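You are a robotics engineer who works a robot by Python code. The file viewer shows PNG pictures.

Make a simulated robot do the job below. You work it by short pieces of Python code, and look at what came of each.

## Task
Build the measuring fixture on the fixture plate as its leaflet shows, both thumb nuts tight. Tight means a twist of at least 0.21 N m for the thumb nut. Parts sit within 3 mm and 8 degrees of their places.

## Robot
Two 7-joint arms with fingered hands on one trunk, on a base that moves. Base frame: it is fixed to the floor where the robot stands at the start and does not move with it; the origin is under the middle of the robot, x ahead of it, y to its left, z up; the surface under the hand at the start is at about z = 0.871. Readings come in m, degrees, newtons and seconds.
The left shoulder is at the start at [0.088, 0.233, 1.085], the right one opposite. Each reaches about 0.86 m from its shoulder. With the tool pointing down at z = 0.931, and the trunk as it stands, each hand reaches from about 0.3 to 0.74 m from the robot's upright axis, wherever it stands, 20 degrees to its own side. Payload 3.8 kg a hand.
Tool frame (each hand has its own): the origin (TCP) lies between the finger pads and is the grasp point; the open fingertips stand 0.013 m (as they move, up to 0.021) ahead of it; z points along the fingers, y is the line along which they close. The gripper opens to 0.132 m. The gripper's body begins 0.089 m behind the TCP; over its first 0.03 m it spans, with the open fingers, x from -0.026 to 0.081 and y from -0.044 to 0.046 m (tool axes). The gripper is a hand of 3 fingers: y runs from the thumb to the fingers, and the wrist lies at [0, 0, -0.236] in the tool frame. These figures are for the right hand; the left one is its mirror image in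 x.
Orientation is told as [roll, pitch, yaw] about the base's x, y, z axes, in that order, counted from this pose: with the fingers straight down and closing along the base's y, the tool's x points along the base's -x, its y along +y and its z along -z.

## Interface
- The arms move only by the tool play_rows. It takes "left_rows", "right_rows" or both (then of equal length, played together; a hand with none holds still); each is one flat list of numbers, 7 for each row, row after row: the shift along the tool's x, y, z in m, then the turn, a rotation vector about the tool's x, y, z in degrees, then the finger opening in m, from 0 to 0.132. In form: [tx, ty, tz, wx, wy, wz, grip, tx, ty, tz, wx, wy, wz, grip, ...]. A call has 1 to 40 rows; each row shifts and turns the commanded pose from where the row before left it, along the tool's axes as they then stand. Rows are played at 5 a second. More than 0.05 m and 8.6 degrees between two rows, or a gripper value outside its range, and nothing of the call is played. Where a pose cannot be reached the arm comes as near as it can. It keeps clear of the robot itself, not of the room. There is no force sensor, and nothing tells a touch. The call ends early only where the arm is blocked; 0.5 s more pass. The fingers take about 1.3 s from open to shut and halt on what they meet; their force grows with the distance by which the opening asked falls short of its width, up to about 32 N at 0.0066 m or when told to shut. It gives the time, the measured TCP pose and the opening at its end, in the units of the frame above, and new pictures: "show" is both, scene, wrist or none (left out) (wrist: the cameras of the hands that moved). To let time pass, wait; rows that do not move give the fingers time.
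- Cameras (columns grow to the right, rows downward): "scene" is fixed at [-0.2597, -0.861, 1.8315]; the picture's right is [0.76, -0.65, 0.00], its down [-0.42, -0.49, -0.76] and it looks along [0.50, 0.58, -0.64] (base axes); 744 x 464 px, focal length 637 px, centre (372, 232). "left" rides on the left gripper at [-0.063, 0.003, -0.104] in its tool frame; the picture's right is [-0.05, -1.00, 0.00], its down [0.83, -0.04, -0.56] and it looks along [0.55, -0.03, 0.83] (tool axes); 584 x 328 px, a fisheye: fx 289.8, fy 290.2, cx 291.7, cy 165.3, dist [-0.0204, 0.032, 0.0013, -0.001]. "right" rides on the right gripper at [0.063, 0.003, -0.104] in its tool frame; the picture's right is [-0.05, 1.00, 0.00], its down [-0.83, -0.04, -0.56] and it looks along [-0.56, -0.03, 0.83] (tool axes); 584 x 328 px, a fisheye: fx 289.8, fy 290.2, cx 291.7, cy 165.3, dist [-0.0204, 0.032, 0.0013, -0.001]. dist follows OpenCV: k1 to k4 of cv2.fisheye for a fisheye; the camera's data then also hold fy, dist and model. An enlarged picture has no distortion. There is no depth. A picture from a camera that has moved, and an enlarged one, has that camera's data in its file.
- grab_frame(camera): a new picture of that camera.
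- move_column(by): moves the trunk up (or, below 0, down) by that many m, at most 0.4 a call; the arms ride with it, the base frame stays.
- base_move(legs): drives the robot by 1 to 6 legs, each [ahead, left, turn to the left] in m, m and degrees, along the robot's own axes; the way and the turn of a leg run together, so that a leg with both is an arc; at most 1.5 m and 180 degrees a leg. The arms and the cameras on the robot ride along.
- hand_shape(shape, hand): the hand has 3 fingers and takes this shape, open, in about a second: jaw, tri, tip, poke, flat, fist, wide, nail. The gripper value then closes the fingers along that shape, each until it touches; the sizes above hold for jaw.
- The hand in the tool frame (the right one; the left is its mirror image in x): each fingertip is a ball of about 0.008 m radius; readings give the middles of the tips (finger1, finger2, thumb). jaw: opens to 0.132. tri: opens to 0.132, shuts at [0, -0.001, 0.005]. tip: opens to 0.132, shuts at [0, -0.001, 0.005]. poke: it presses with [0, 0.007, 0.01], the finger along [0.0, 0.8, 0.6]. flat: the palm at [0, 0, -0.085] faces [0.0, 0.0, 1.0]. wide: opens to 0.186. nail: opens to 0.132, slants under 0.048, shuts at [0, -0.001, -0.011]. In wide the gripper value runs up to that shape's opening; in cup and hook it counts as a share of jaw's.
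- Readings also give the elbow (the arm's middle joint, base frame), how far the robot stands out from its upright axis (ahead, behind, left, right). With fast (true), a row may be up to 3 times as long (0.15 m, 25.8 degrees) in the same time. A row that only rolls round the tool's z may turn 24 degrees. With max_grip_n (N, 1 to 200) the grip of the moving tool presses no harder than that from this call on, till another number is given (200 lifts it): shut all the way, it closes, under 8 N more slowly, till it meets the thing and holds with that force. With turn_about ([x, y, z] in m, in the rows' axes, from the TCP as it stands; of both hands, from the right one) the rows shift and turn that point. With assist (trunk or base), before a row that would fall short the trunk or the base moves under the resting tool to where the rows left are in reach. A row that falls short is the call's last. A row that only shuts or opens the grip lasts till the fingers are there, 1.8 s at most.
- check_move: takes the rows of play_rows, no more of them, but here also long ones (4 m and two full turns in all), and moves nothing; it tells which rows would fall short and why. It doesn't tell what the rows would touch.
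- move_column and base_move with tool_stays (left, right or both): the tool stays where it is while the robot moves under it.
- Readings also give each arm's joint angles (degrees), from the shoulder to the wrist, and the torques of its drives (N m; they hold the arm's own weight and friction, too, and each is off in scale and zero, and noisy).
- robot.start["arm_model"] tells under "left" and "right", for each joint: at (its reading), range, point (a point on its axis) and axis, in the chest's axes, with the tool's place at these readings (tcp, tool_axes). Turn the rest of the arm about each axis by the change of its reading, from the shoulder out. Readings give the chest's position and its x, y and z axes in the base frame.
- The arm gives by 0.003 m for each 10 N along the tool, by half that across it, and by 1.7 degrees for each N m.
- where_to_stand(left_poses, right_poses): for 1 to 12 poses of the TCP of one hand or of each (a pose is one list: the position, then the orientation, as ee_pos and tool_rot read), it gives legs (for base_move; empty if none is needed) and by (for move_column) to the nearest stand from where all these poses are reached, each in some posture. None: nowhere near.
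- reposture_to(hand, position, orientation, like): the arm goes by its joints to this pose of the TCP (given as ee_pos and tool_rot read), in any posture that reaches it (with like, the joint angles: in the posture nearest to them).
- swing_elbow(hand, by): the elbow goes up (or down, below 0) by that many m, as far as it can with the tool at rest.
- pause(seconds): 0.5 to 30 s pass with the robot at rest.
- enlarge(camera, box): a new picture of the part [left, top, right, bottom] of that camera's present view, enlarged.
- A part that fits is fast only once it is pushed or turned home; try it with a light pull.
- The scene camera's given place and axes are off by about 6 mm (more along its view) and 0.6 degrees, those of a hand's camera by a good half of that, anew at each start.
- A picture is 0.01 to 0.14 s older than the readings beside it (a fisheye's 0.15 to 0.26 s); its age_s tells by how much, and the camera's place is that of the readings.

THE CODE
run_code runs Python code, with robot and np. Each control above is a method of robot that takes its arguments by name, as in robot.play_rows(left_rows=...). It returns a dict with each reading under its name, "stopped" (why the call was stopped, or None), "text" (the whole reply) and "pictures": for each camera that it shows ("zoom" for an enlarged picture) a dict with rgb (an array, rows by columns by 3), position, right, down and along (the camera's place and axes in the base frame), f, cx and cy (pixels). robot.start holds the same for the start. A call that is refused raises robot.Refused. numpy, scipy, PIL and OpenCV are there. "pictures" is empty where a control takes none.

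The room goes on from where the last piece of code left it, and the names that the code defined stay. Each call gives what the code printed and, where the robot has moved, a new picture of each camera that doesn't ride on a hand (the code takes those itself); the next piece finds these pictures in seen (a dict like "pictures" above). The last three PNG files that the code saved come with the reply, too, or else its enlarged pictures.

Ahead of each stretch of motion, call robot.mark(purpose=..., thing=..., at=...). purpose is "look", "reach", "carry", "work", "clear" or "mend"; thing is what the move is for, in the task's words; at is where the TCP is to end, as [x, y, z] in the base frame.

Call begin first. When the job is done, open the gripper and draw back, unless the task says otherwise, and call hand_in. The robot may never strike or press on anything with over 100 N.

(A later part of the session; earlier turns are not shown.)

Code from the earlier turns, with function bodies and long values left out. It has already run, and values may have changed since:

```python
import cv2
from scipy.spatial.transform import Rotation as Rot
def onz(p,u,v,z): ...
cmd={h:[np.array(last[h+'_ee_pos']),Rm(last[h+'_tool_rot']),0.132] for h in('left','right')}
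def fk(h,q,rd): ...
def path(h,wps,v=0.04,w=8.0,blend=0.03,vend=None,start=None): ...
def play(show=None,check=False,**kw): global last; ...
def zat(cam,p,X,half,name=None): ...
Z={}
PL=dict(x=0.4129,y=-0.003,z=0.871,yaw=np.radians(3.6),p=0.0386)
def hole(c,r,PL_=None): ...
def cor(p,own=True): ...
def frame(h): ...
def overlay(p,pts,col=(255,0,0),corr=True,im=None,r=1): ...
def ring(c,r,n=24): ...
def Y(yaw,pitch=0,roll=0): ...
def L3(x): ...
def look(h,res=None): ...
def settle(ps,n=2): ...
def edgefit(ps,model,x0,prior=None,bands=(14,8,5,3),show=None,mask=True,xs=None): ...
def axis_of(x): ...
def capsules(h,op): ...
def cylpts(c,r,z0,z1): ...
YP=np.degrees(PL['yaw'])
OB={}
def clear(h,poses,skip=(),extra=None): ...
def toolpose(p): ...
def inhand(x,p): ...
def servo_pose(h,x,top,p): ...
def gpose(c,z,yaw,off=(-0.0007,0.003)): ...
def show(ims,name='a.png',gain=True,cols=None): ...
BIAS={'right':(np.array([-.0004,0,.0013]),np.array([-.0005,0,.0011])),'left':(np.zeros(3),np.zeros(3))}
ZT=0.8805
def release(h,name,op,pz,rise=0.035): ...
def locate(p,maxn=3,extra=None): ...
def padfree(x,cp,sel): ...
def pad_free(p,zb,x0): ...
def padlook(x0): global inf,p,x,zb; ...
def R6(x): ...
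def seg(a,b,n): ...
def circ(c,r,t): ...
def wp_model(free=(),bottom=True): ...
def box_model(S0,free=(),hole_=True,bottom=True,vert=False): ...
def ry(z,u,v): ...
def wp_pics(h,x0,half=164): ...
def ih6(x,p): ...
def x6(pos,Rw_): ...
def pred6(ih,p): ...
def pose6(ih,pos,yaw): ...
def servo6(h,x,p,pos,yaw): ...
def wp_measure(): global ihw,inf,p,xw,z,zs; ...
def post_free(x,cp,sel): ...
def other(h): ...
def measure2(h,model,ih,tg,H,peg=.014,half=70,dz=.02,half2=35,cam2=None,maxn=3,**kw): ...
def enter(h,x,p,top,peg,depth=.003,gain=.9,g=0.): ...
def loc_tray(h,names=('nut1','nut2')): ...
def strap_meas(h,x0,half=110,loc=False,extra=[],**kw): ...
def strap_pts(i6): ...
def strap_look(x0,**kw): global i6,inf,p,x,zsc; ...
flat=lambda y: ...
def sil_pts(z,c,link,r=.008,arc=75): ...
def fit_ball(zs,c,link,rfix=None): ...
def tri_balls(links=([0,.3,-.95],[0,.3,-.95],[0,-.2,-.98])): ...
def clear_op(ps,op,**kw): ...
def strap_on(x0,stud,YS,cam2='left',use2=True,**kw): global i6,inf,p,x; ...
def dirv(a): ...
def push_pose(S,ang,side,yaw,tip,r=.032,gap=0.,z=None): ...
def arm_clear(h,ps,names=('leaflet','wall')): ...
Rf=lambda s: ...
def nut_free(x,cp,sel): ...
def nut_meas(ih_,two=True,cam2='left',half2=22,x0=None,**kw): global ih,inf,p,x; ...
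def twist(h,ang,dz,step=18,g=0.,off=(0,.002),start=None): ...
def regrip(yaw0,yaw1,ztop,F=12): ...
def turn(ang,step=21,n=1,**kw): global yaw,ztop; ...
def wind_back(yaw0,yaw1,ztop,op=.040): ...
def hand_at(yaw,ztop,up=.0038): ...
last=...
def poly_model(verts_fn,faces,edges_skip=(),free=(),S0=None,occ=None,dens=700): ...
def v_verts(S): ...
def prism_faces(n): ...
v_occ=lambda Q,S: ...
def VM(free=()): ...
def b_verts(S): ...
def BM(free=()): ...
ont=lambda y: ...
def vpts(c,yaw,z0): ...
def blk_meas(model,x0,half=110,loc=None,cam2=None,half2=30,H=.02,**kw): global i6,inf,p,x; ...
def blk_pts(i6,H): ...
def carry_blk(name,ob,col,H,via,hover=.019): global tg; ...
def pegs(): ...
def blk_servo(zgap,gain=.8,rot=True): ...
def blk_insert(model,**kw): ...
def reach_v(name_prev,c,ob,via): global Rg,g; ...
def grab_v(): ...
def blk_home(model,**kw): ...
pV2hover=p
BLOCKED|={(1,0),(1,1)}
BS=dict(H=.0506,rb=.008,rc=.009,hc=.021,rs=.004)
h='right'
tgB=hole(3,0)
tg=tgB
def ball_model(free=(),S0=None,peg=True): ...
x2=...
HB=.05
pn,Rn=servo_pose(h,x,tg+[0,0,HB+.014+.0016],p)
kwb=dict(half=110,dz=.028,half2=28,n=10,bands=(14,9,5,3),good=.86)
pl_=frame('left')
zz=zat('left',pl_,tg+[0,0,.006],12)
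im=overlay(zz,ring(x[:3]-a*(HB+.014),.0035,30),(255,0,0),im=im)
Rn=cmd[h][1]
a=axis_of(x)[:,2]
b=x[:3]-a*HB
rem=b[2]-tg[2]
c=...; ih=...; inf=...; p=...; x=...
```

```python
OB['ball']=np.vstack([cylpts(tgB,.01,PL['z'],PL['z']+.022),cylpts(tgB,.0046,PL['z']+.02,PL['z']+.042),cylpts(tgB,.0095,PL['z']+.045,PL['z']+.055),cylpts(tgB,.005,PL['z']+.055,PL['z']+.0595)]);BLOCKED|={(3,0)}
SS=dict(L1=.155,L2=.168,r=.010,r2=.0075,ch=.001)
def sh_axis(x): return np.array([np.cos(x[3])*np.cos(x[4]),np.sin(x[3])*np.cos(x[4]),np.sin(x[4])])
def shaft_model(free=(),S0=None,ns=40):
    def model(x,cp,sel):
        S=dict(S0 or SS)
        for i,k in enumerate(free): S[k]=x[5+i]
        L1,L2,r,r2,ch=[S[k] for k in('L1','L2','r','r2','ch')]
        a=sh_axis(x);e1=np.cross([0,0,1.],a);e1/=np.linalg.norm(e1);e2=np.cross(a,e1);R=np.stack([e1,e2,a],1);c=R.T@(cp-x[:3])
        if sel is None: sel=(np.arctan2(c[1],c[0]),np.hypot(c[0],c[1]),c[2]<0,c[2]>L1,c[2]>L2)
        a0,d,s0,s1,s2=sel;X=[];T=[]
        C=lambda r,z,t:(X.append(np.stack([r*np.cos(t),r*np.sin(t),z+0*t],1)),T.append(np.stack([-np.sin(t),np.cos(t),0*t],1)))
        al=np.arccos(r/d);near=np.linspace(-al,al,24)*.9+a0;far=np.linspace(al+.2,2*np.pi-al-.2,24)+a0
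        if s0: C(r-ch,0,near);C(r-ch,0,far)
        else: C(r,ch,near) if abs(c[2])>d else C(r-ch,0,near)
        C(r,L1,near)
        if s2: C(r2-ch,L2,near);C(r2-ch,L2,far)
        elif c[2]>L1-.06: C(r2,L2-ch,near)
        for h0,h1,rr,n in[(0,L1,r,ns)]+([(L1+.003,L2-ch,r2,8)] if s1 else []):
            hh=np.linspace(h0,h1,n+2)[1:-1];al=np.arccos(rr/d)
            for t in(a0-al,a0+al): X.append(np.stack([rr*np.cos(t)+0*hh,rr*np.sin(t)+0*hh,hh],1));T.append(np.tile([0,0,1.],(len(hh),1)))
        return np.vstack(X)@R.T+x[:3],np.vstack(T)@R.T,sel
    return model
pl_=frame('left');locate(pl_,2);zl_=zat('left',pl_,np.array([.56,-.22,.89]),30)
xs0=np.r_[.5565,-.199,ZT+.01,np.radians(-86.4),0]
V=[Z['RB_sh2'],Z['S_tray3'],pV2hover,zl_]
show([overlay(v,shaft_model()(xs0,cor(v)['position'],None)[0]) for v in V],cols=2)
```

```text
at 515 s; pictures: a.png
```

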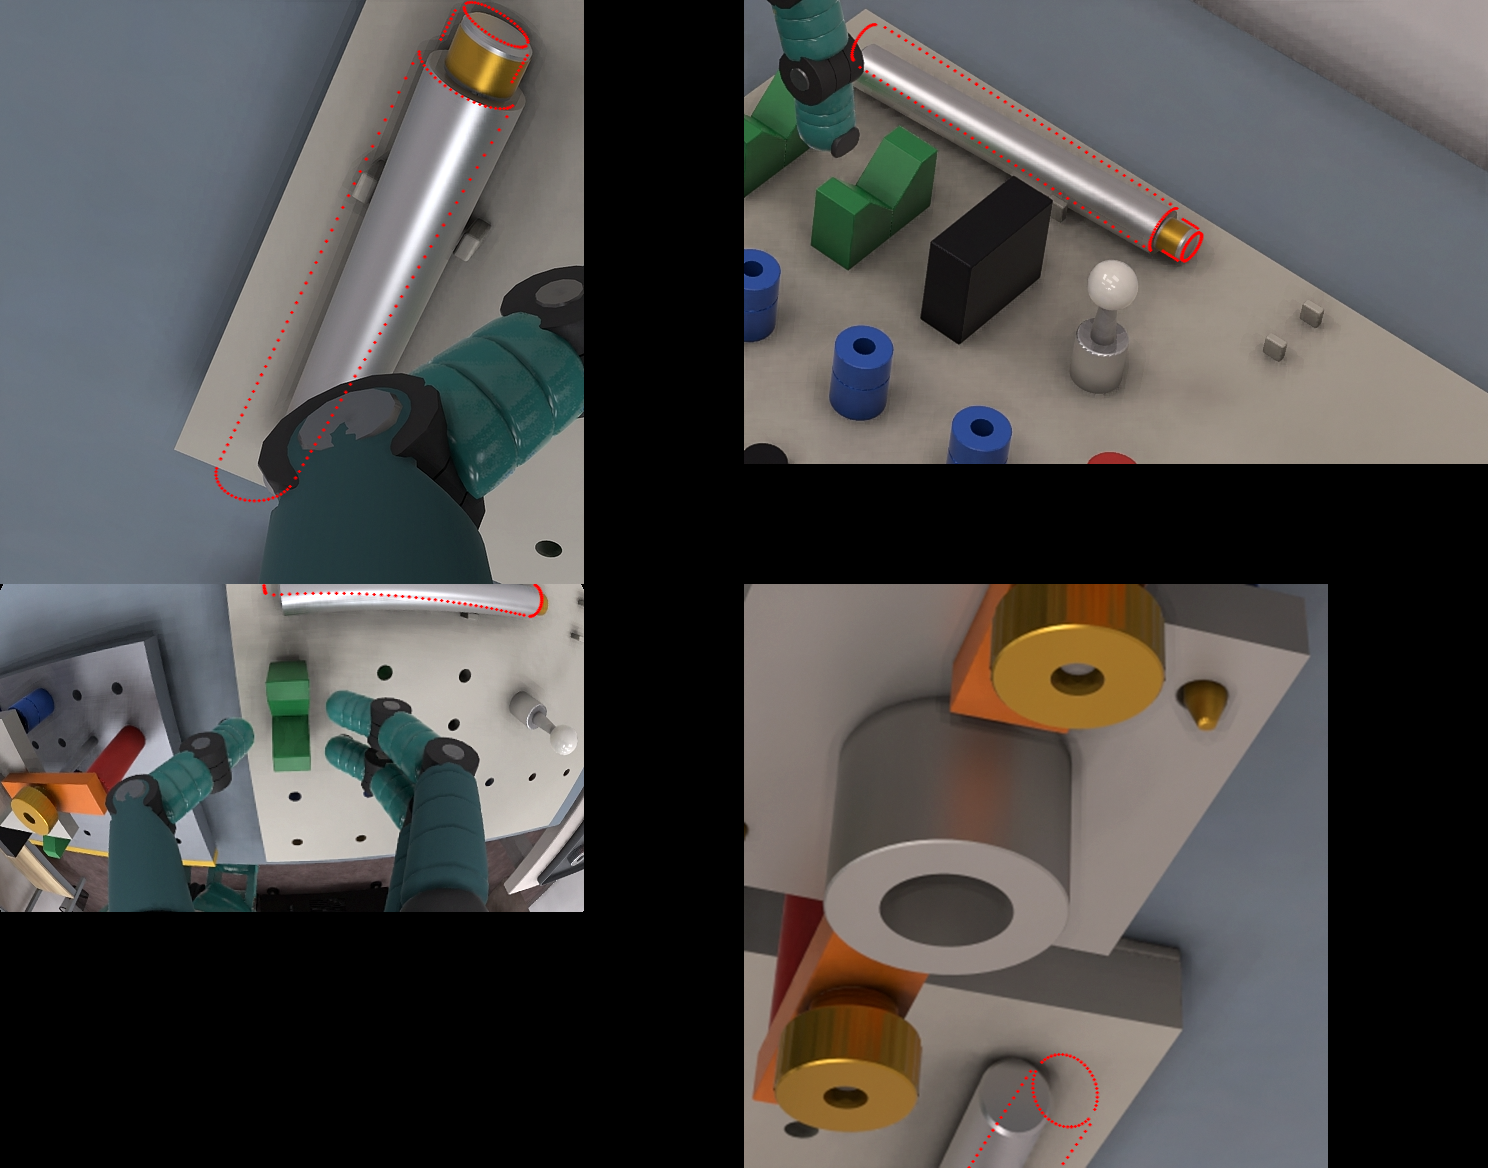

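```python
xs0=np.r_[.542,-.2065,ZT+.01,np.radians(-81.5),0];fr=('L1','L2','r','r2')
S0=dict(SS,L1=.148,L2=.160)
V=[Z['RB_sh2'],Z['S_tray3'],Z['S5_ball'],zl_]
best=None;rg=np.random.default_rng(0)
for k in range(6):
    x1=np.r_[xs0,[S0[k_] for k_ in fr]];x1[:2]+=rg.normal(0,.0012,2)*(k>0)
    xs,infs=edgefit(V,shaft_model(fr,S0),x1,prior=lambda y:np.array([y[4]/2e-3,(y[2]-y[7]-ZT)/5e-4]),bands=(22,14,9,5,3))
    sc=infs['inl']*infs['n']
    if best is None or sc>best[0]: best=(sc,xs,infs)
_,xs,infs=best
print(np.round(xs*1e3,2),np.degrees(xs[3:5]),infs['inl'],infs['med'],infs['n']);show(infs['ims'],cols=2)
```

```text
[  545.53  -206.72   890.5  -1444.48     3.09   148.97   160.87    10.       7.03] [-82.7627   0.177 ] 0.89 0.28 531
at 515 s; pictures: a.png
```

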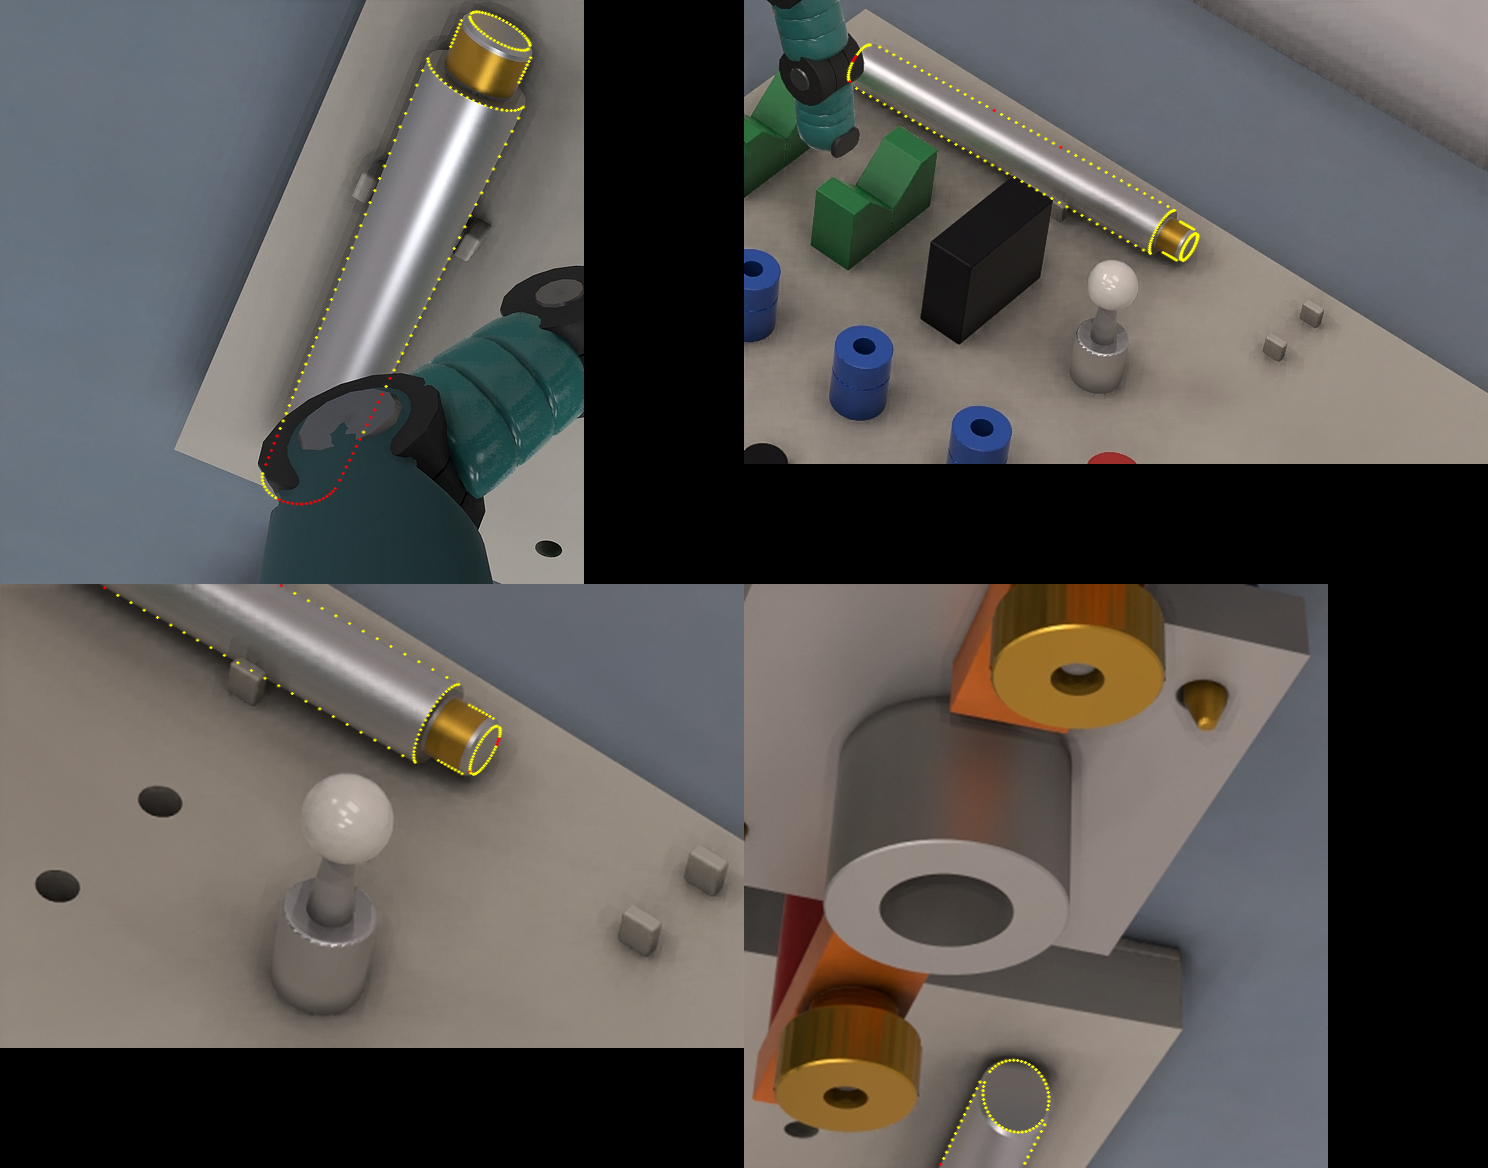

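```python
SS.update(L1=.1485,L2=.1605,r2=.007);xs=xs[:5].copy();xs[4]=0
def crop(p,u,v,hw,k):
    im=p['rgb'][int(v-hw):int(v+hw),int(u-hw):int(u+hw)];return cv2.resize(im,None,fx=k,fy=k,interpolation=cv2.INTER_CUBIC)
a=sh_axis(xs);n_=np.cross([0,0,1.],a)
def sl(X): d=X-xs[:3];return np.round([d@a*1e3,d@n_*1e3,(X[2]-ZT)*1e3],1)
ims=[crop(Z['RB_sh2'],420,215,90,4),crop(Z['S5_ball'],247,97,45,8)]
show([Z['RB_sh1'],ims[0],ims[1],crop(Z['S5_ball'],672,315,72,5)],cols=2)
```

```text
at 515 s; pictures: a.png
```

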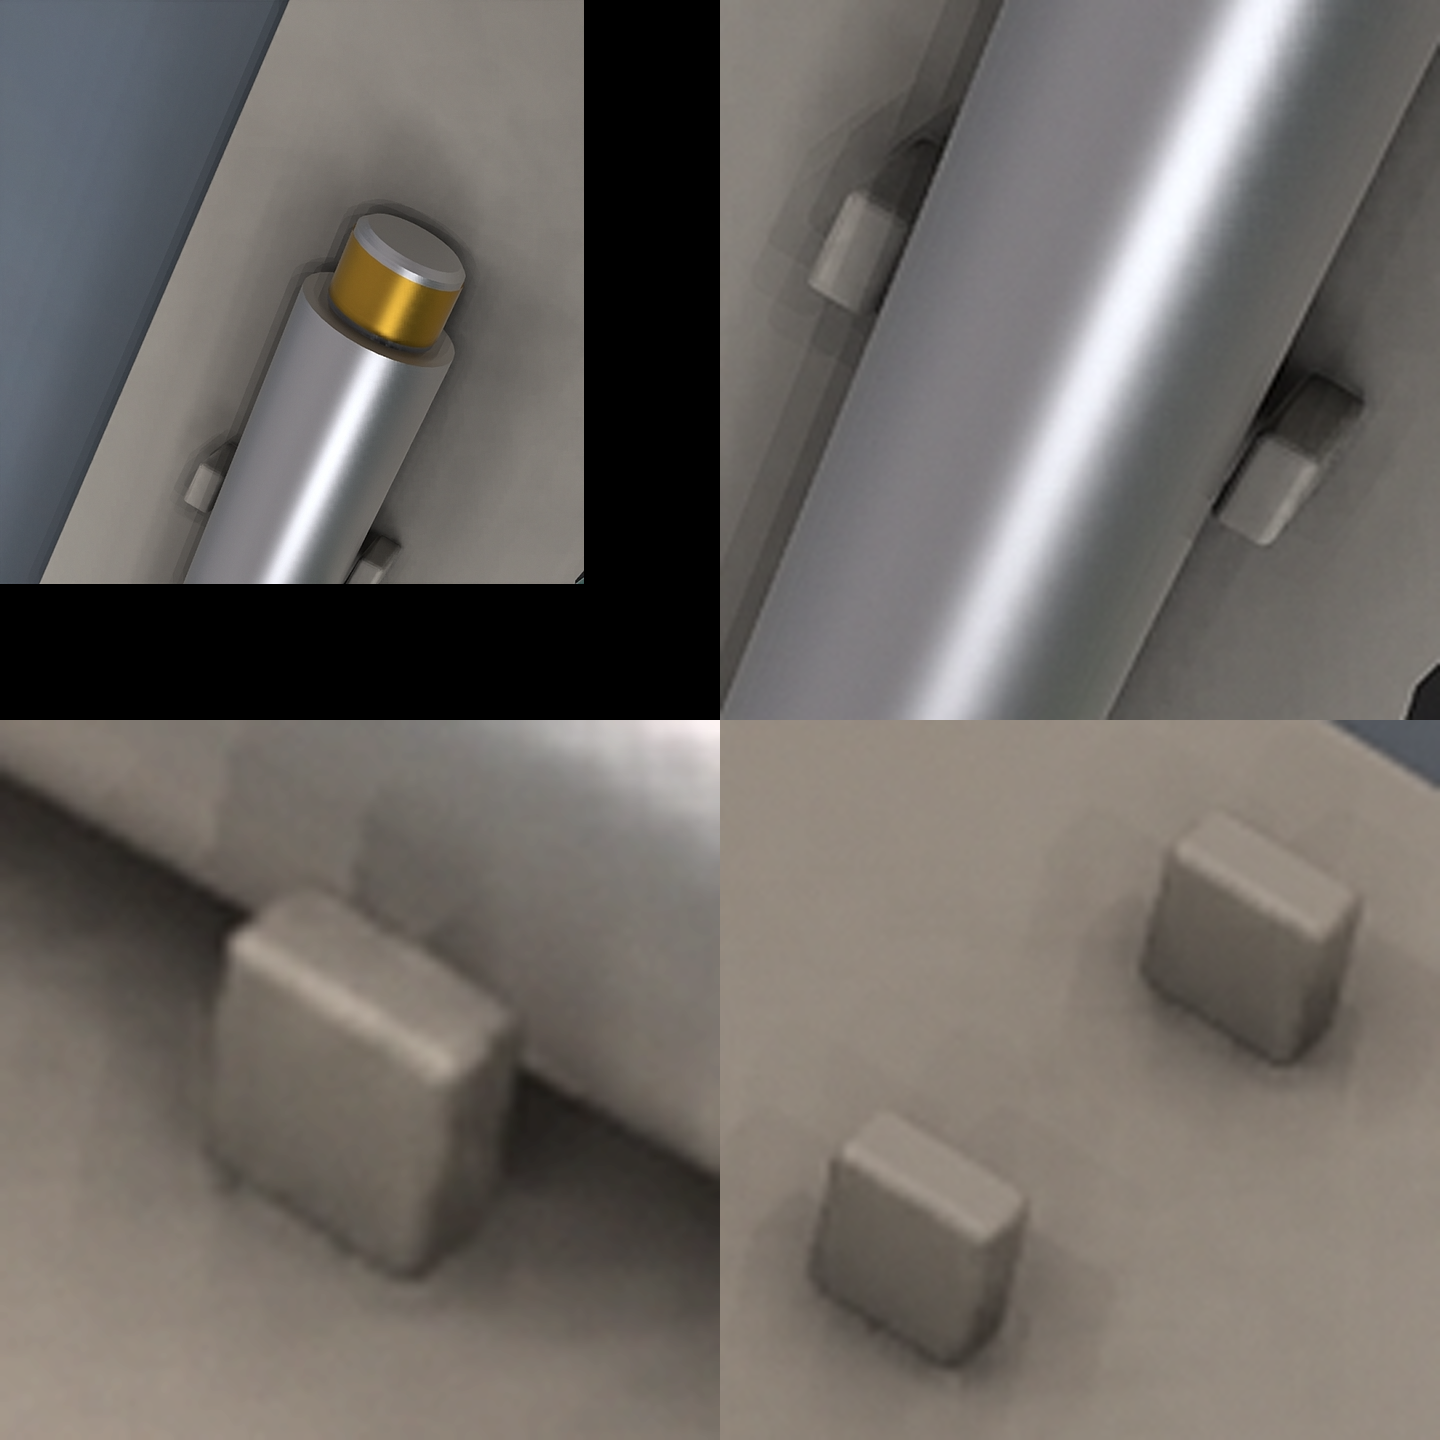

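```python
q1=cor(Z['RB_sh2']);q2=cor(Z['S5_ball'])
f1=lambda U,V_:(330+(U-720)/4,125+V_/4);f2=lambda U,V_:(202+U/8,52+(V_-720)/8)
print('near chock bottom (hand cam)',sl(onz(q1,*f1(1365,402),ZT)),sl(onz(q1,*f1(1312,372),ZT)))
print('near chock bottom (scene)',sl(onz(q2,*f2(205,1170),ZT)),sl(onz(q2,*f2(415,1285),ZT)),sl(onz(q2,*f2(497,1210),ZT)))
for hgt in(.008,.009,.010):
    print(hgt,'top hand',[sl(onz(q1,*f1(*uv),ZT+hgt)) for uv in[(1320,463),(1270,435),(1270,548),(1215,515)]],'far',[sl(onz(q1,*f1(*uv),ZT+hgt)) for uv in[(850,190),(895,212),(808,287),(852,310)]])
    print('   top scene',[sl(onz(q2,*f2(*uv),ZT+hgt)) for uv in[(228,940),(445,1075),(520,1015),(305,885)]])
P_,r_=capsules('right',.0165);print(np.round(np.c_[P_,r_][P_[:,2]>-.03]*1e3,1))
```

```text
near chock bottom (hand cam) [110.4 -14.1   0. ] [110.5 -10.5   0. ]
near chock bottom (scene) [103.6 -13.5   0. ] [110.5 -13.3   0. ] [110.6  -9.3   0. ]
0.008 top hand [array([110.4, -14.2,   8. ]), array([110.5, -11. ,   8. ]), array([102.7, -13.9,   8. ]), array([103.1, -10.2,   8. ])] far [array([111.9,  14.7,   8. ]), array([112. ,  12.2,   8. ]), array([104.3,  15. ,   8. ]), array([104.2,  12.4,   8. ])]
   top scene [array([102.7, -12.7,   8. ]), array([110.2, -13.1,   8. ]), array([110.5,  -9.7,   8. ]), array([103.1,  -9.4,   8. ])]
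0.009 top hand [array([111.1, -14.3,   9. ]), array([111.2, -11.1,   9. ]), array([103.5, -14. ,   9. ]), array([103.8, -10.3,   9. ])] far [array([112.6,  14.4,   9. ]), array([112.7,  11.9,   9. ]), array([105. ,  14.7,   9. ]), array([105. ,  12.1,   9. ])]
   top scene [array([103.2, -13.6,   9. ]), array([110.7, -14. ,   9. ]), array([110.9, -10.6,   9. ]), array([103.6, -10.4,   9. ])]
0.01 top hand [array([111.8, -14.4,  10. ]), array([111.9, -11.2,  10. ]), array([104.3, -14.1,  10. ]), array([104.6, -10.5,  10. ])] far [array([113.3,  14.1,  10. ]), array([113.4,  11.6,  10. ]), array([105.8,  14.4,  10. ]), array([105.8,  11.8,  10. ])]
   top scene [array([103.6, -14.6,  10. ]), array([111.1, -14.9,  10. ]), array([111.4, -11.6,  10. ]), array([104. , -11.3,  10. ])]
[[ 12.   15.9   5.    8. ]
 [ 12.   17.7   2.3   8.4]
 [ 12.   19.4  -0.3   8.8]
 [ 12.   21.2  -3.    9.1]
 [ 12.   22.9  -5.6   9.5]
 [ 12.   24.7  -8.3   9.9]
 [ 12.   26.4 -10.9  10.2]
 [ 12.   28.2 -13.6  10.6]
 [ 12.   29.9 -16.3  11. ]
 [ 12.   29.9 -16.3  11. ]
 [ 12.   31.2 -20.3  11.2]
 [ 12.   32.5 -24.3  11.4]
 [ 12.   33.8 -28.3  11.6]
 [-12.   15.9   5.    8. ]
 [-12.   17.7   2.3   8.4]
 [-12.   19.4  -0.3   8.8]
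 [-12.   21.2  -3.    9.1]
 [-12.   22.9  -5.6   9.5]
 [-12.   24.7  -8.3   9.9]
 [-12.   26.4 -10.9  10.2]
 [-12.   28.2 -13.6  10.6]
 [-12.   29.9 -16.3  11. ]
 [-12.   29.9 -16.3  11. ]
 [-12.   31.2 -20.3  11.2]
 [-12.   32.5 -24.3  11.4]
 [-12.   33.8 -28.3  11.6]
 [  0.  -16.1   4.    8. ]
 [  0.  -17.1   1.4   8.4]
 [  0.  -18.1  -1.3   8.8]
 [  0.  -19.1  -3.9   9.1]
 [  0.  -20.1  -6.5   9.5]
 [  0.  -21.1  -9.1   9.9]
 [  0.  -22.1 -11.8  10.2]
 [  0.  -23.1 -14.4  10.6]
 [  0.  -24.1 -17.   11. ]
 [  0.  -24.1 -17.   11. ]
 [  0.  -26.5 -20.3  11.2]
 [  0.  -28.9 -23.6  11.5]
 [  0.  -31.3 -26.9  11.8]]
at 515 s; pictures: none, as the robot has not moved
```

```python
def shaftpts(x):
    a=sh_axis(x);e1=np.cross([0,0,1.],a);e1/=np.linalg.norm(e1);e2=np.cross(a,e1);t=np.linspace(0,2*np.pi,24,endpoint=False)
    return np.vstack([x[:3]+a*s+(SS['r'] if s<=SS['L1'] else SS['r2'])*(np.cos(t)[:,None]*e1+np.sin(t)[:,None]*e2) for s in np.linspace(0,SS['L2'],81)])
OB['shaft']=shaftpts(xs);a=sh_axis(xs);n_=np.cross([0,0,1.],a)
OB['chock']=np.array([[*(xs[:2]+a[:2]*s+n_[:2]*l),ZT+z_] for s0,l0 in((.103,-.0142),(.104,.011)) for s in np.linspace(s0,s0+.008,9) for l in np.linspace(l0,l0+.004,5) for z_ in np.linspace(0,.008,9)])
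SG=.083;YS=np.degrees(xs[3])+180
g,Rg=gpose(xs[:3]+a*SG,ZT+.0152,YS,off=(0,0.0))
upw=(cmd[h][0]+[0,0,.062],None,.034,.025)
viaS=[(np.array([0.385,-0.16,0.995]),Y(125)),(np.array([0.52,-0.275,0.985]),Rg)]
ps=path(h,[upw]+[(a_,b,None) for a_,b in viaS]+[(g+[0,0,.06],Rg,.034),(g+[0,0,.02],Rg,.034,.02)],start=(cmd[h][0]+[0,0,.0015],cmd[h][1],.034))
print(g,YS,len(ps),clear(h,ps,skip=('tray','plate')),clear(h,[(g,Rg,.034)],skip=('tray',)),clear(h,[(g,Rg,.017)],skip=('tray','shaft')))
print(play(check=True,right=ps+[(g,Rg,.034)])[:200])
# placement
uS=dirv(YP-90);e0=(hole(-3,0)+hole(-3,1))/2+uS*.010;ZS=PL['z']+.0295;e0[2]=ZS
def place_pose(sc,lean,dz=0):
    R=Rot.from_rotvec(uS*np.radians(lean)).as_matrix()@Y(YP+90);return e0+uS*sc+[0,0,dz]-R@[0,0,.005],R
for lean in(0,8,12,16):
    for op in(.017,.026):
        pp,RR=place_pose(.098,lean);print(lean,op,np.round(-RR[:,2],2),clear(h,[(pp,RR,op)],skip=('plate','shaft','v1','v2')),[clear(h,[(*place_pose(sc,lean),op)],skip=('plate','shaft'))[:2] for sc in(.093,.103)])
```

```text
[ 0.556  -0.2891  0.8957] 97.23733305128214 13 (8.2, 'ball', 0) (5.3, 'chock', 0) (0.5, 'chock', 0)
every row is in reach
right fingertips at the last pose, as now bent (base frame): [[0.546, -0.301, 0.891], [0.545, -0.277, 0.891], [0.571, -0.286, 0.893]]
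0 0.017 [-0. -0.  1.] (0.9, 'wp', 0) [(0.5, 'v2'), (1.0, 'v1')]
0 0.026 [-0. -0.  1.] (-2.4, 'wp', 0) [(-2.3, 'wp'), (-2.3, 'wp')]
8 0.017 [-0.14 -0.01  0.99] (6.6, 'wp', 0) [(0.0, 'v2'), (0.5, 'v1')]
8 0.026 [-0.14 -0.01  0.99] (3.2, 'wp', 0) [(-0.0, 'v2'), (0.4, 'v1')]
12 0.017 [-0.21 -0.01  0.98] (9.5, 'wp', 0) [(-0.2, 'v2'), (0.2, 'v1')]
12 0.026 [-0.21 -0.01  0.98] (6.0, 'wp', 0) [(-0.2, 'v2'), (0.2, 'v1')]
16 0.017 [-0.28 -0.02  0.96] (12.0, 'wp', 0) [(-0.5, 'v2'), (-0.1, 'v1')]
16 0.026 [-0.28 -0.02  0.96] (8.2, 'wp', 0) [(-0.0, 'v2'), (0.4, 'v1')]
at 515 s; pictures: scene
```

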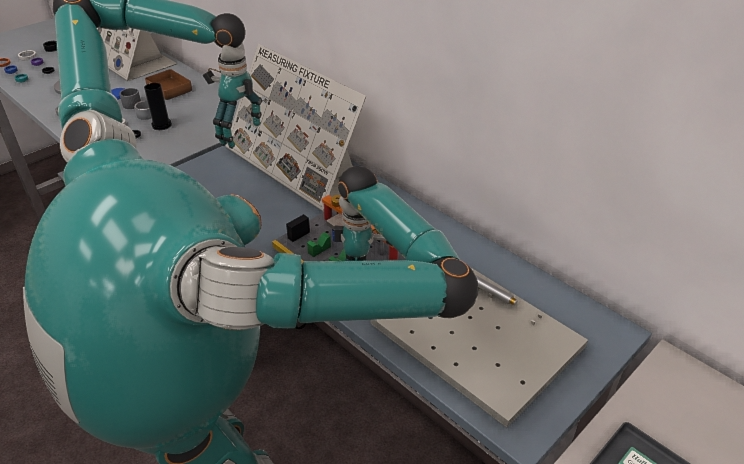

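```python
up=release(h,'ball post',.034,cmd[h][0][2]+.0015,rise=.06)
ps=path(h,[up]+[(a_,b,None) for a_,b in viaS]+[(g+[0,0,.06],Rg,.032),(g+[0,0,.018],Rg,.032,.02)])
tx=play(check=True,right=ps);assert tx.startswith('every')
robot.mark(purpose='reach',thing='shaft',at=L3(g));play(right=settle(ps,2))
def sh_meas(x0,loc=None,extra=(),prior=None,n=4,free=(),sp=.001,show_=True):
    global p,x,inf,ihs
    p=loc_tray(h,()) if loc=='tray' else look(h)
    if loc=='plate': print(locate(p,3))
    if len(x0)==2:
        t,R=toolpose(p);a=R@x0[1];x0=np.r_[t+R@x0[0],np.arctan2(a[1],a[0]),np.arcsin(a[2])]
    a=sh_axis(x0);zs=[zat(h,p,x0[:3]+a*.012,40),zat(h,p,x0[:3]+a*.10,110)]+list(extra)
    best=None;rg=np.random.default_rng(0)
    for k in range(n):
        x1=np.r_[x0[:5],[SS[k_] for k_ in free]];x1[:3]+=rg.normal(0,sp,3)*(k>0)
        x_,i_=edgefit(zs,shaft_model(free,ns=80),x1,prior=prior,bands=(20,12,8,5,3));sc=i_['inl']*i_['n']
        if best is None or sc>best[0]: best=(sc,x_,i_)
    _,x,inf=best;inf['z']=zs;t,R=toolpose(p);ihs=(R.T@(x[:3]-t),R.T@sh_axis(x));m=ihs[0]-ihs[1]*ihs[0][0]/ihs[1][0]
    print('fit',inf['inl'],inf['med'],inf['n'],'end',np.round(x[:3],4),'yaw,pitch',np.round(np.degrees(x[3:5]),2),np.round(x[5:]*1e3,2),'| s',round(-ihs[0][0]*1e3,1),'axis at TCP (y,z)',np.round(m[1:]*1e3,2),'dir',np.round(ihs[1],3),'tcp-cmd',np.round((t-cmd[h][0])*1e3,1),'tips',last[h+'_fingertips'])
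    if show_: show(inf['ims'],cols=2)
    return m
m=sh_meas(xs,'tray',prior=lambda y:np.array([y[4]/2e-3]))
```

```text
right t 516.0 pos [0.354, -0.1111, 0.9042] err mm [-0.1  0.4 -0.5] rot [2.7, -0.9, 135.2] open 0.0345 q [74.8, 49.2, -64.4, 119.6, -97.6, 94.8, 38.8]
right t 519.1 pos [0.5566, -0.2855, 0.9136] err mm [ 0.6  3.6 -0.1] rot [0.3, 0.3, 97.7] open 0.0327 q [76.1, 55.1, -59.7, 73.8, -97.3, 91.0, 25.5]
thr1 rejected (array([ 0.4077, -0.2172,  0.8805]), np.float64(0.0044923598865504386), 0.23404456556082093, 0.5277777777777778)
thr2 off mm [1.29 0.07] r 4.82
thr3 off mm [1.31 0.22] r 4.82
(2, 0.25, array([ 0.9,  0. , -0.4]), array([0.01, 0.01, 0.01])) tcp-cmd [ 1.2  2.  -0.4]
fit 1.0 0.05 216 end [ 0.5458 -0.2074  0.891 ] yaw,pitch [-82.64   0.02] [] | s 80.6 axis at TCP (y,z) [ 0.95 22.25] dir [1.    0.007 0.004] tcp-cmd [ 1.2  2.  -0.4] tips [[0.0121, 0.0244, 0.005], [-0.0122, 0.0241, 0.0057], [-0.0001, -0.0242, 0.0038]]
at 519 s; pictures: scene, a.png
```

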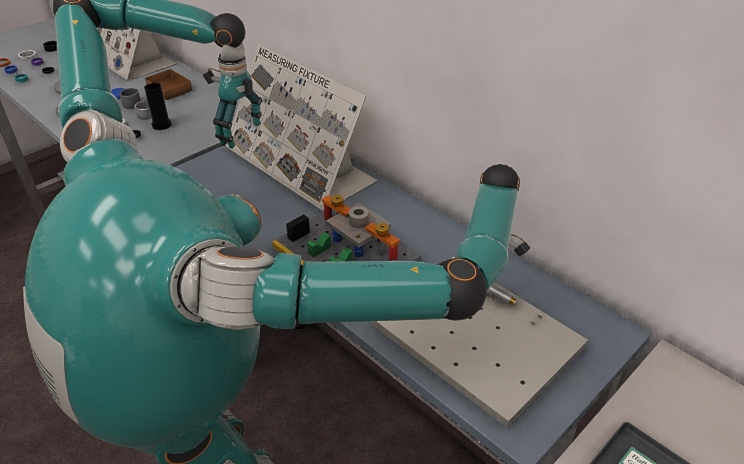

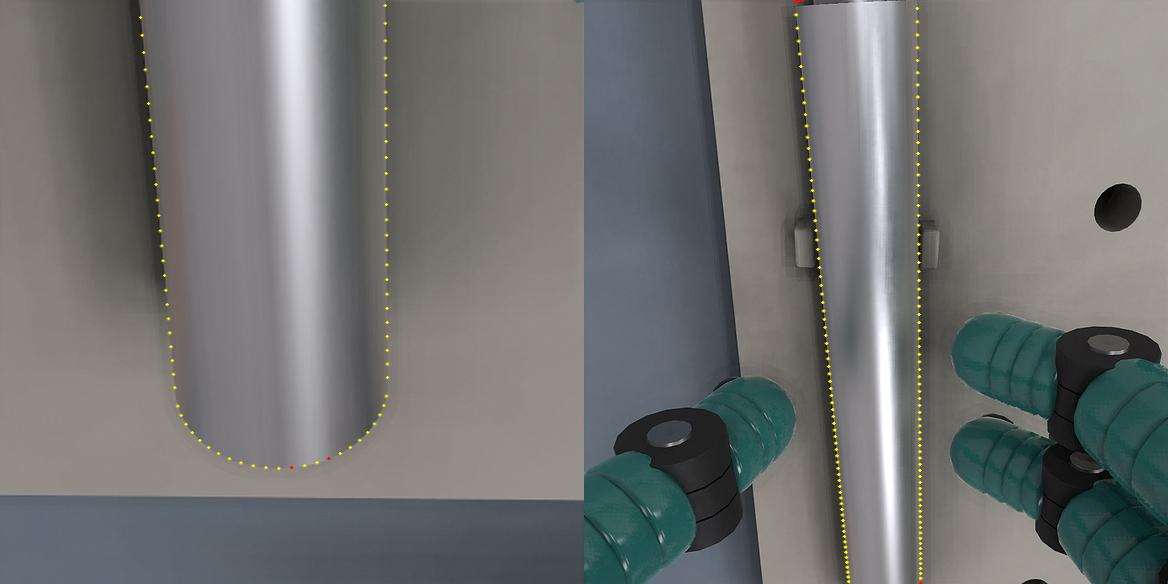

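```python
xs=x[:5].copy();a=sh_axis(xs);n_=np.cross([0,0,1.],a);q1=cor(inf['z'][1])
print('chock',[sl(onz(q1,u-584,v,ZT+.008)) for u,v in[(938,268),(938,231),(797,268),(797,229)]])
x_,i_=edgefit(inf['z'],shaft_model(('L1',),ns=80),np.r_[xs,SS['L1']],bands=(8,5,3));print(np.round(x_*1e3,2),i_['inl'])
t,R=toolpose(p);Rg=cmd[h][1]
g2=cmd[h][0]+R@np.array([.0825+ihs[0][0],m[1]-.0005,m[2]-.0054]);print(np.round((g2-cmd[h][0])*1e3,1))
ps=path(h,[(g2+[0,0,.006],Rg,.030,.008),(g2,Rg,.029,.004)]);play(right=settle(ps,2))
m=sh_meas(xs,None,prior=lambda y:np.array([y[4]/2e-3]))
```

```text
chock [array([102.2, -14.1,   8. ]), array([109.7, -14. ,   8. ]), array([103.5,  14.9,   8. ]), array([111.4,  14.1,   8. ])]
[  545.74  -206.98   890.71 -1440.51    -1.78     6.37] 0.95
[ -0.3  -2.  -16.8]
right t 520.4 pos [0.5561, -0.2902, 0.8988] err mm [0.4 0.9 1.9] rot [0.3, 0.3, 97.7] open 0.0289 q [74.6, 54.9, -60.2, 73.4, -98.0, 89.4, 24.9]
fit 0.97 0.19 221 end [ 0.5454 -0.2076  0.8903] yaw,pitch [-82.75   0.31] [] | s 85.2 axis at TCP (y,z) [0.21 6.37] dir [ 1.     0.008 -0.   ] tcp-cmd [ 0.7 -0.9  0.3] tips [[0.0124, 0.0222, 0.0048], [-0.0125, 0.0219, 0.0044], [-0.0001, -0.0242, 0.0038]]
at 520 s; pictures: scene, a.png
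```

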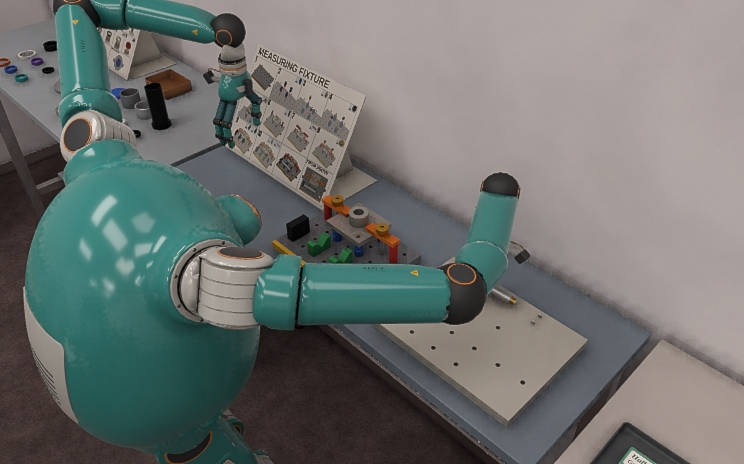

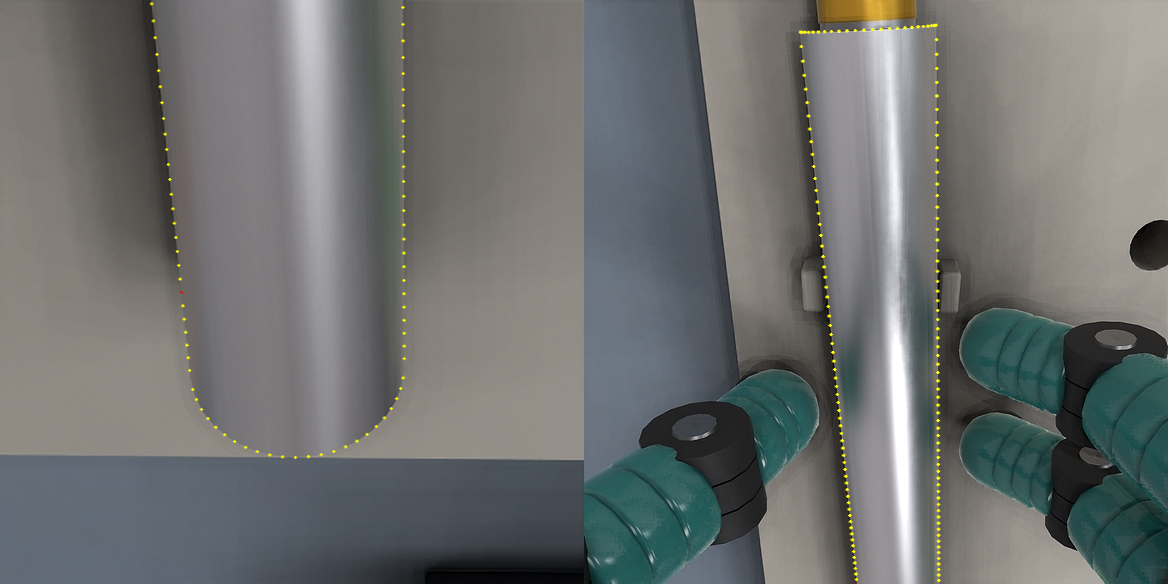

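```python
t,R=toolpose(p);print(t,np.round((t[2]-ZT)*1e3,1), BIAS[h], fk(h,last[h+'_joint angles'],last)[0])
z1=zat(h,p,t+R@[0,-.022,.008],35);z2=zat(h,p,t+R@[0,.022,.008],45)
ps_=frame('scene');z3=zat('scene',ps_,t,25)
pl_=frame('left');z4=zat('left',pl_,t,20)
show([z1,z2,z3,z4],cols=2)
```

```text
[ 0.5564 -0.292   0.8971] 16.6 (array([-0.0004,  0.    ,  0.0013]), array([-0.0005,  0.    ,  0.0011])) [ 0.5554 -0.2899  0.8974]
at 520 s; pictures: a.png
```

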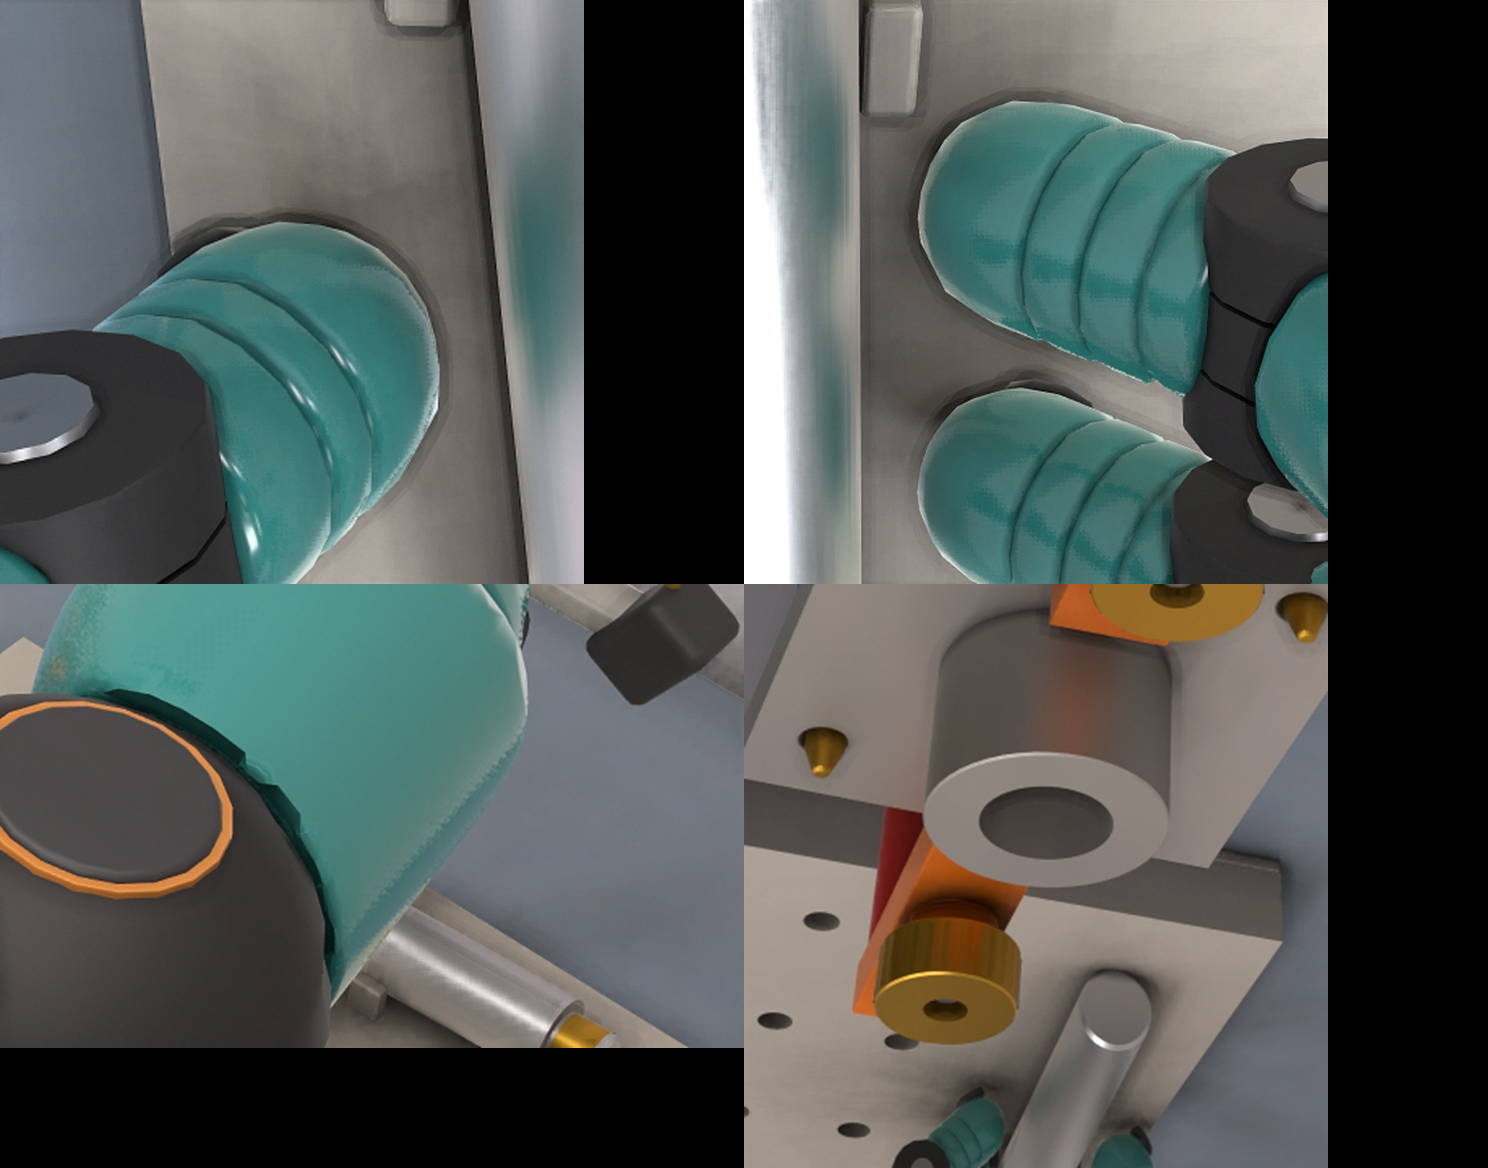

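```python
t,R=toolpose(p);Rg=cmd[h][1]
g2=cmd[h][0]+R@np.array([.0825+ihs[0][0],0,m[2]-.0049]);print(np.round((g2-cmd[h][0])*1e3,1))
play(right=settle([(g2,Rg,.029)],2))
m=sh_meas(xs,None,prior=lambda y:np.array([y[4]/2e-3]))
```

```text
[-0.4  2.6 -1.5]
right t 521.1 pos [0.5564, -0.285, 0.8964] err mm [1.1 3.4 1. ] rot [0.3, 0.3, 97.7] open 0.0291 q [74.6, 54.5, -60.3, 73.5, -98.1, 89.3, 25.4]
fit 0.97 0.11 196 end [ 0.5467 -0.2064  0.8912] yaw,pitch [-82.65   0.16] [] | s 81.4 axis at TCP (y,z) [0.46 4.33] dir [1.    0.007 0.003] tcp-cmd [2.2 1.4 0.4] tips [[0.0124, 0.0222, 0.0048], [-0.0125, 0.0219, 0.0044], [-0.0001, -0.0242, 0.0038]]
at 521 s; pictures: scene, a.png
```

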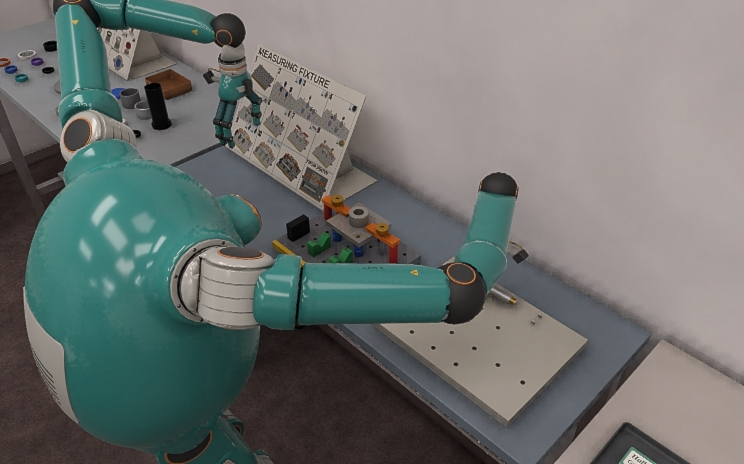

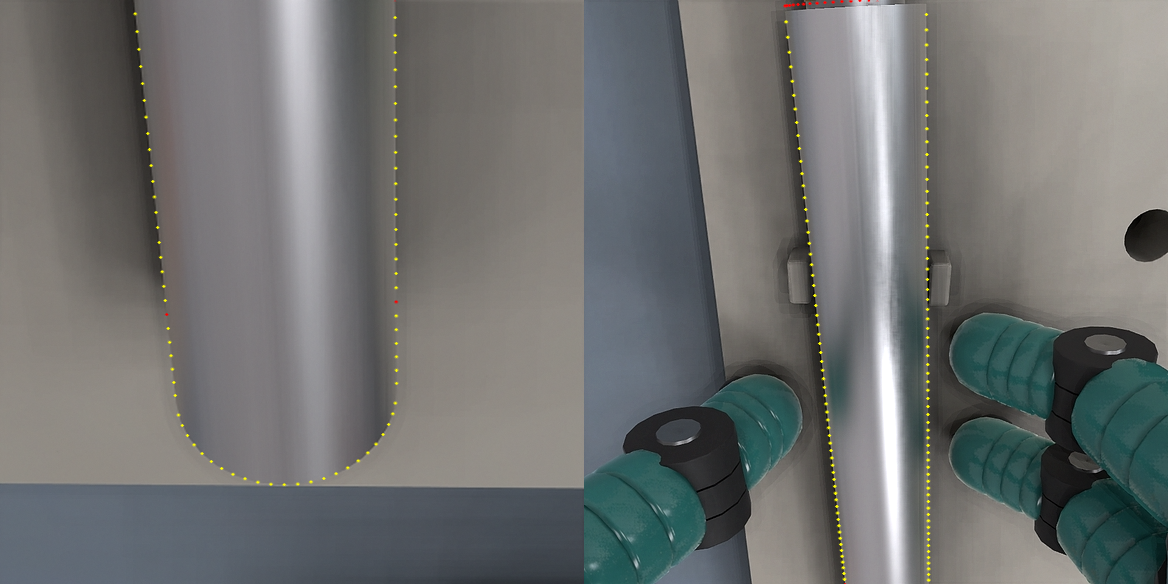

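```python
c=cmd[h][0];Rg=cmd[h][1]
play(right=settle([(c,Rg,0.)],2),max_grip_n=26)
m=sh_meas(x,None);print(last['right_joint torques'] if 'right_joint torques' in last else [k for k in last if 'right' in k])
```

```text
right t 522.7 pos [0.5563, -0.2871, 0.8973] err mm [1.  1.3 1.9] rot [0.3, 0.3, 97.7] open 0.0166 q [74.6, 54.6, -60.3, 73.4, -98.1, 89.2, 25.3]
fit 0.96 0.18 173 end [ 0.5461 -0.2068  0.8903] yaw,pitch [-82.64   0.35] [] | s 81.9 axis at TCP (y,z) [0.64 3.6 ] dir [ 1.     0.005 -0.003] tcp-cmd [ 1.9  0.5 -0.9] tips [[0.0119, 0.015, 0.0049], [-0.0119, 0.0146, 0.0049], [0.0009, -0.0152, 0.0032]]
[17.54, 6.3, 6.37, 1.55, -0.18, 0.03, 0.1]
at 523 s; pictures: scene, a.png
```

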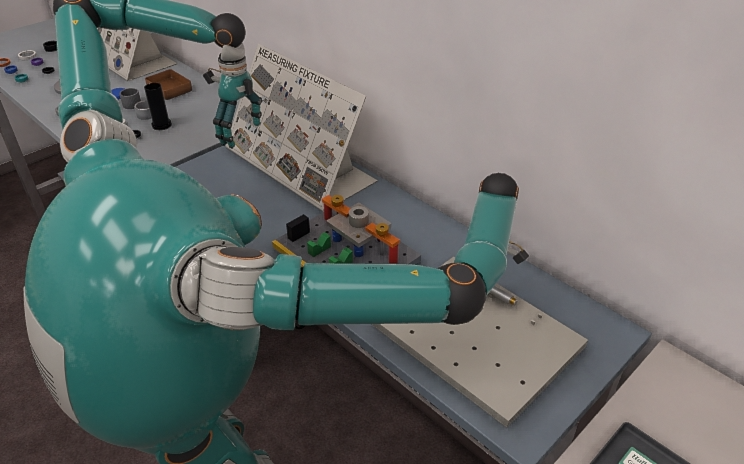

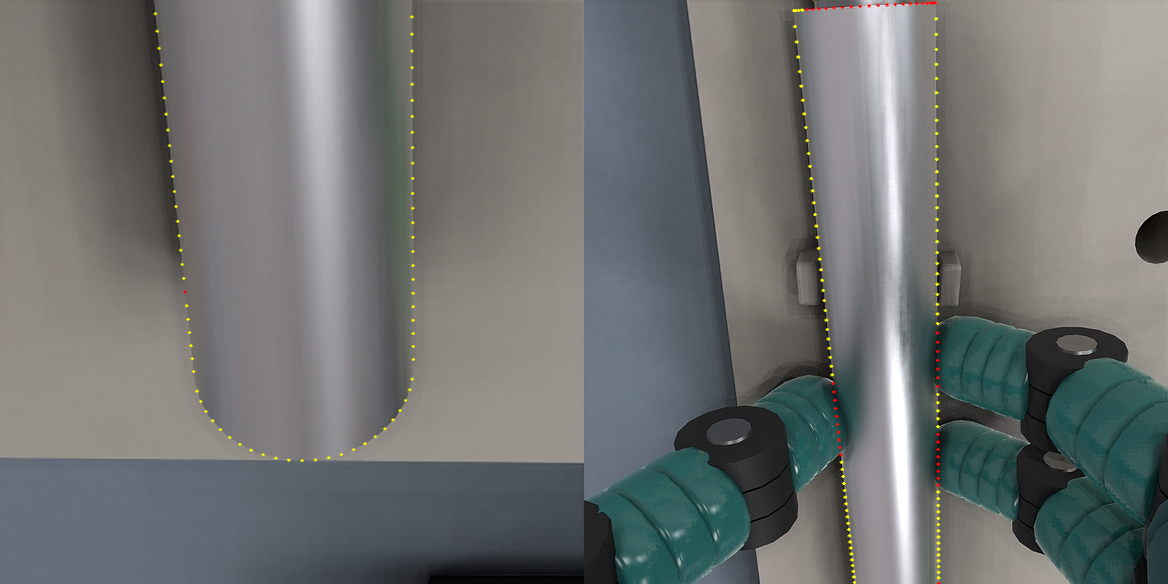

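```python
ih0=ihs
pp,RR=place_pose(.093,10);robot.mark(purpose='carry',thing='shaft',at=L3(pp))
c=cmd[h][0].copy()
play(right=settle([(c+[0,0,d],Rg,0.) for d in(.002,.006,.010)],2))
m=sh_meas(ihs,None);print(last['right_joint torques'])
```

```text
right t 523.9 pos [0.5566, -0.2878, 0.9066] err mm [1.3 0.6 1.2] rot [0.3, 0.3, 97.7] open 0.0166 q [75.4, 54.9, -60.0, 73.5, -97.7, 90.1, 25.2]
fit 0.95 0.11 183 end [ 0.5484 -0.208   0.8998] yaw,pitch [-82.72   0.95] [] | s 81.8 axis at TCP (y,z) [0.69 3.69] dir [ 1.     0.005 -0.012] tcp-cmd [ 4.2 -0.6 -0.5] tips [[0.0119, 0.015, 0.0049], [-0.0119, 0.0146, 0.0049], [0.0009, -0.0152, 0.0032]]
[18.83, 6.02, 6.78, 1.13, -0.1, 0.1, 0.01]
at 524 s; pictures: scene, a.png
```

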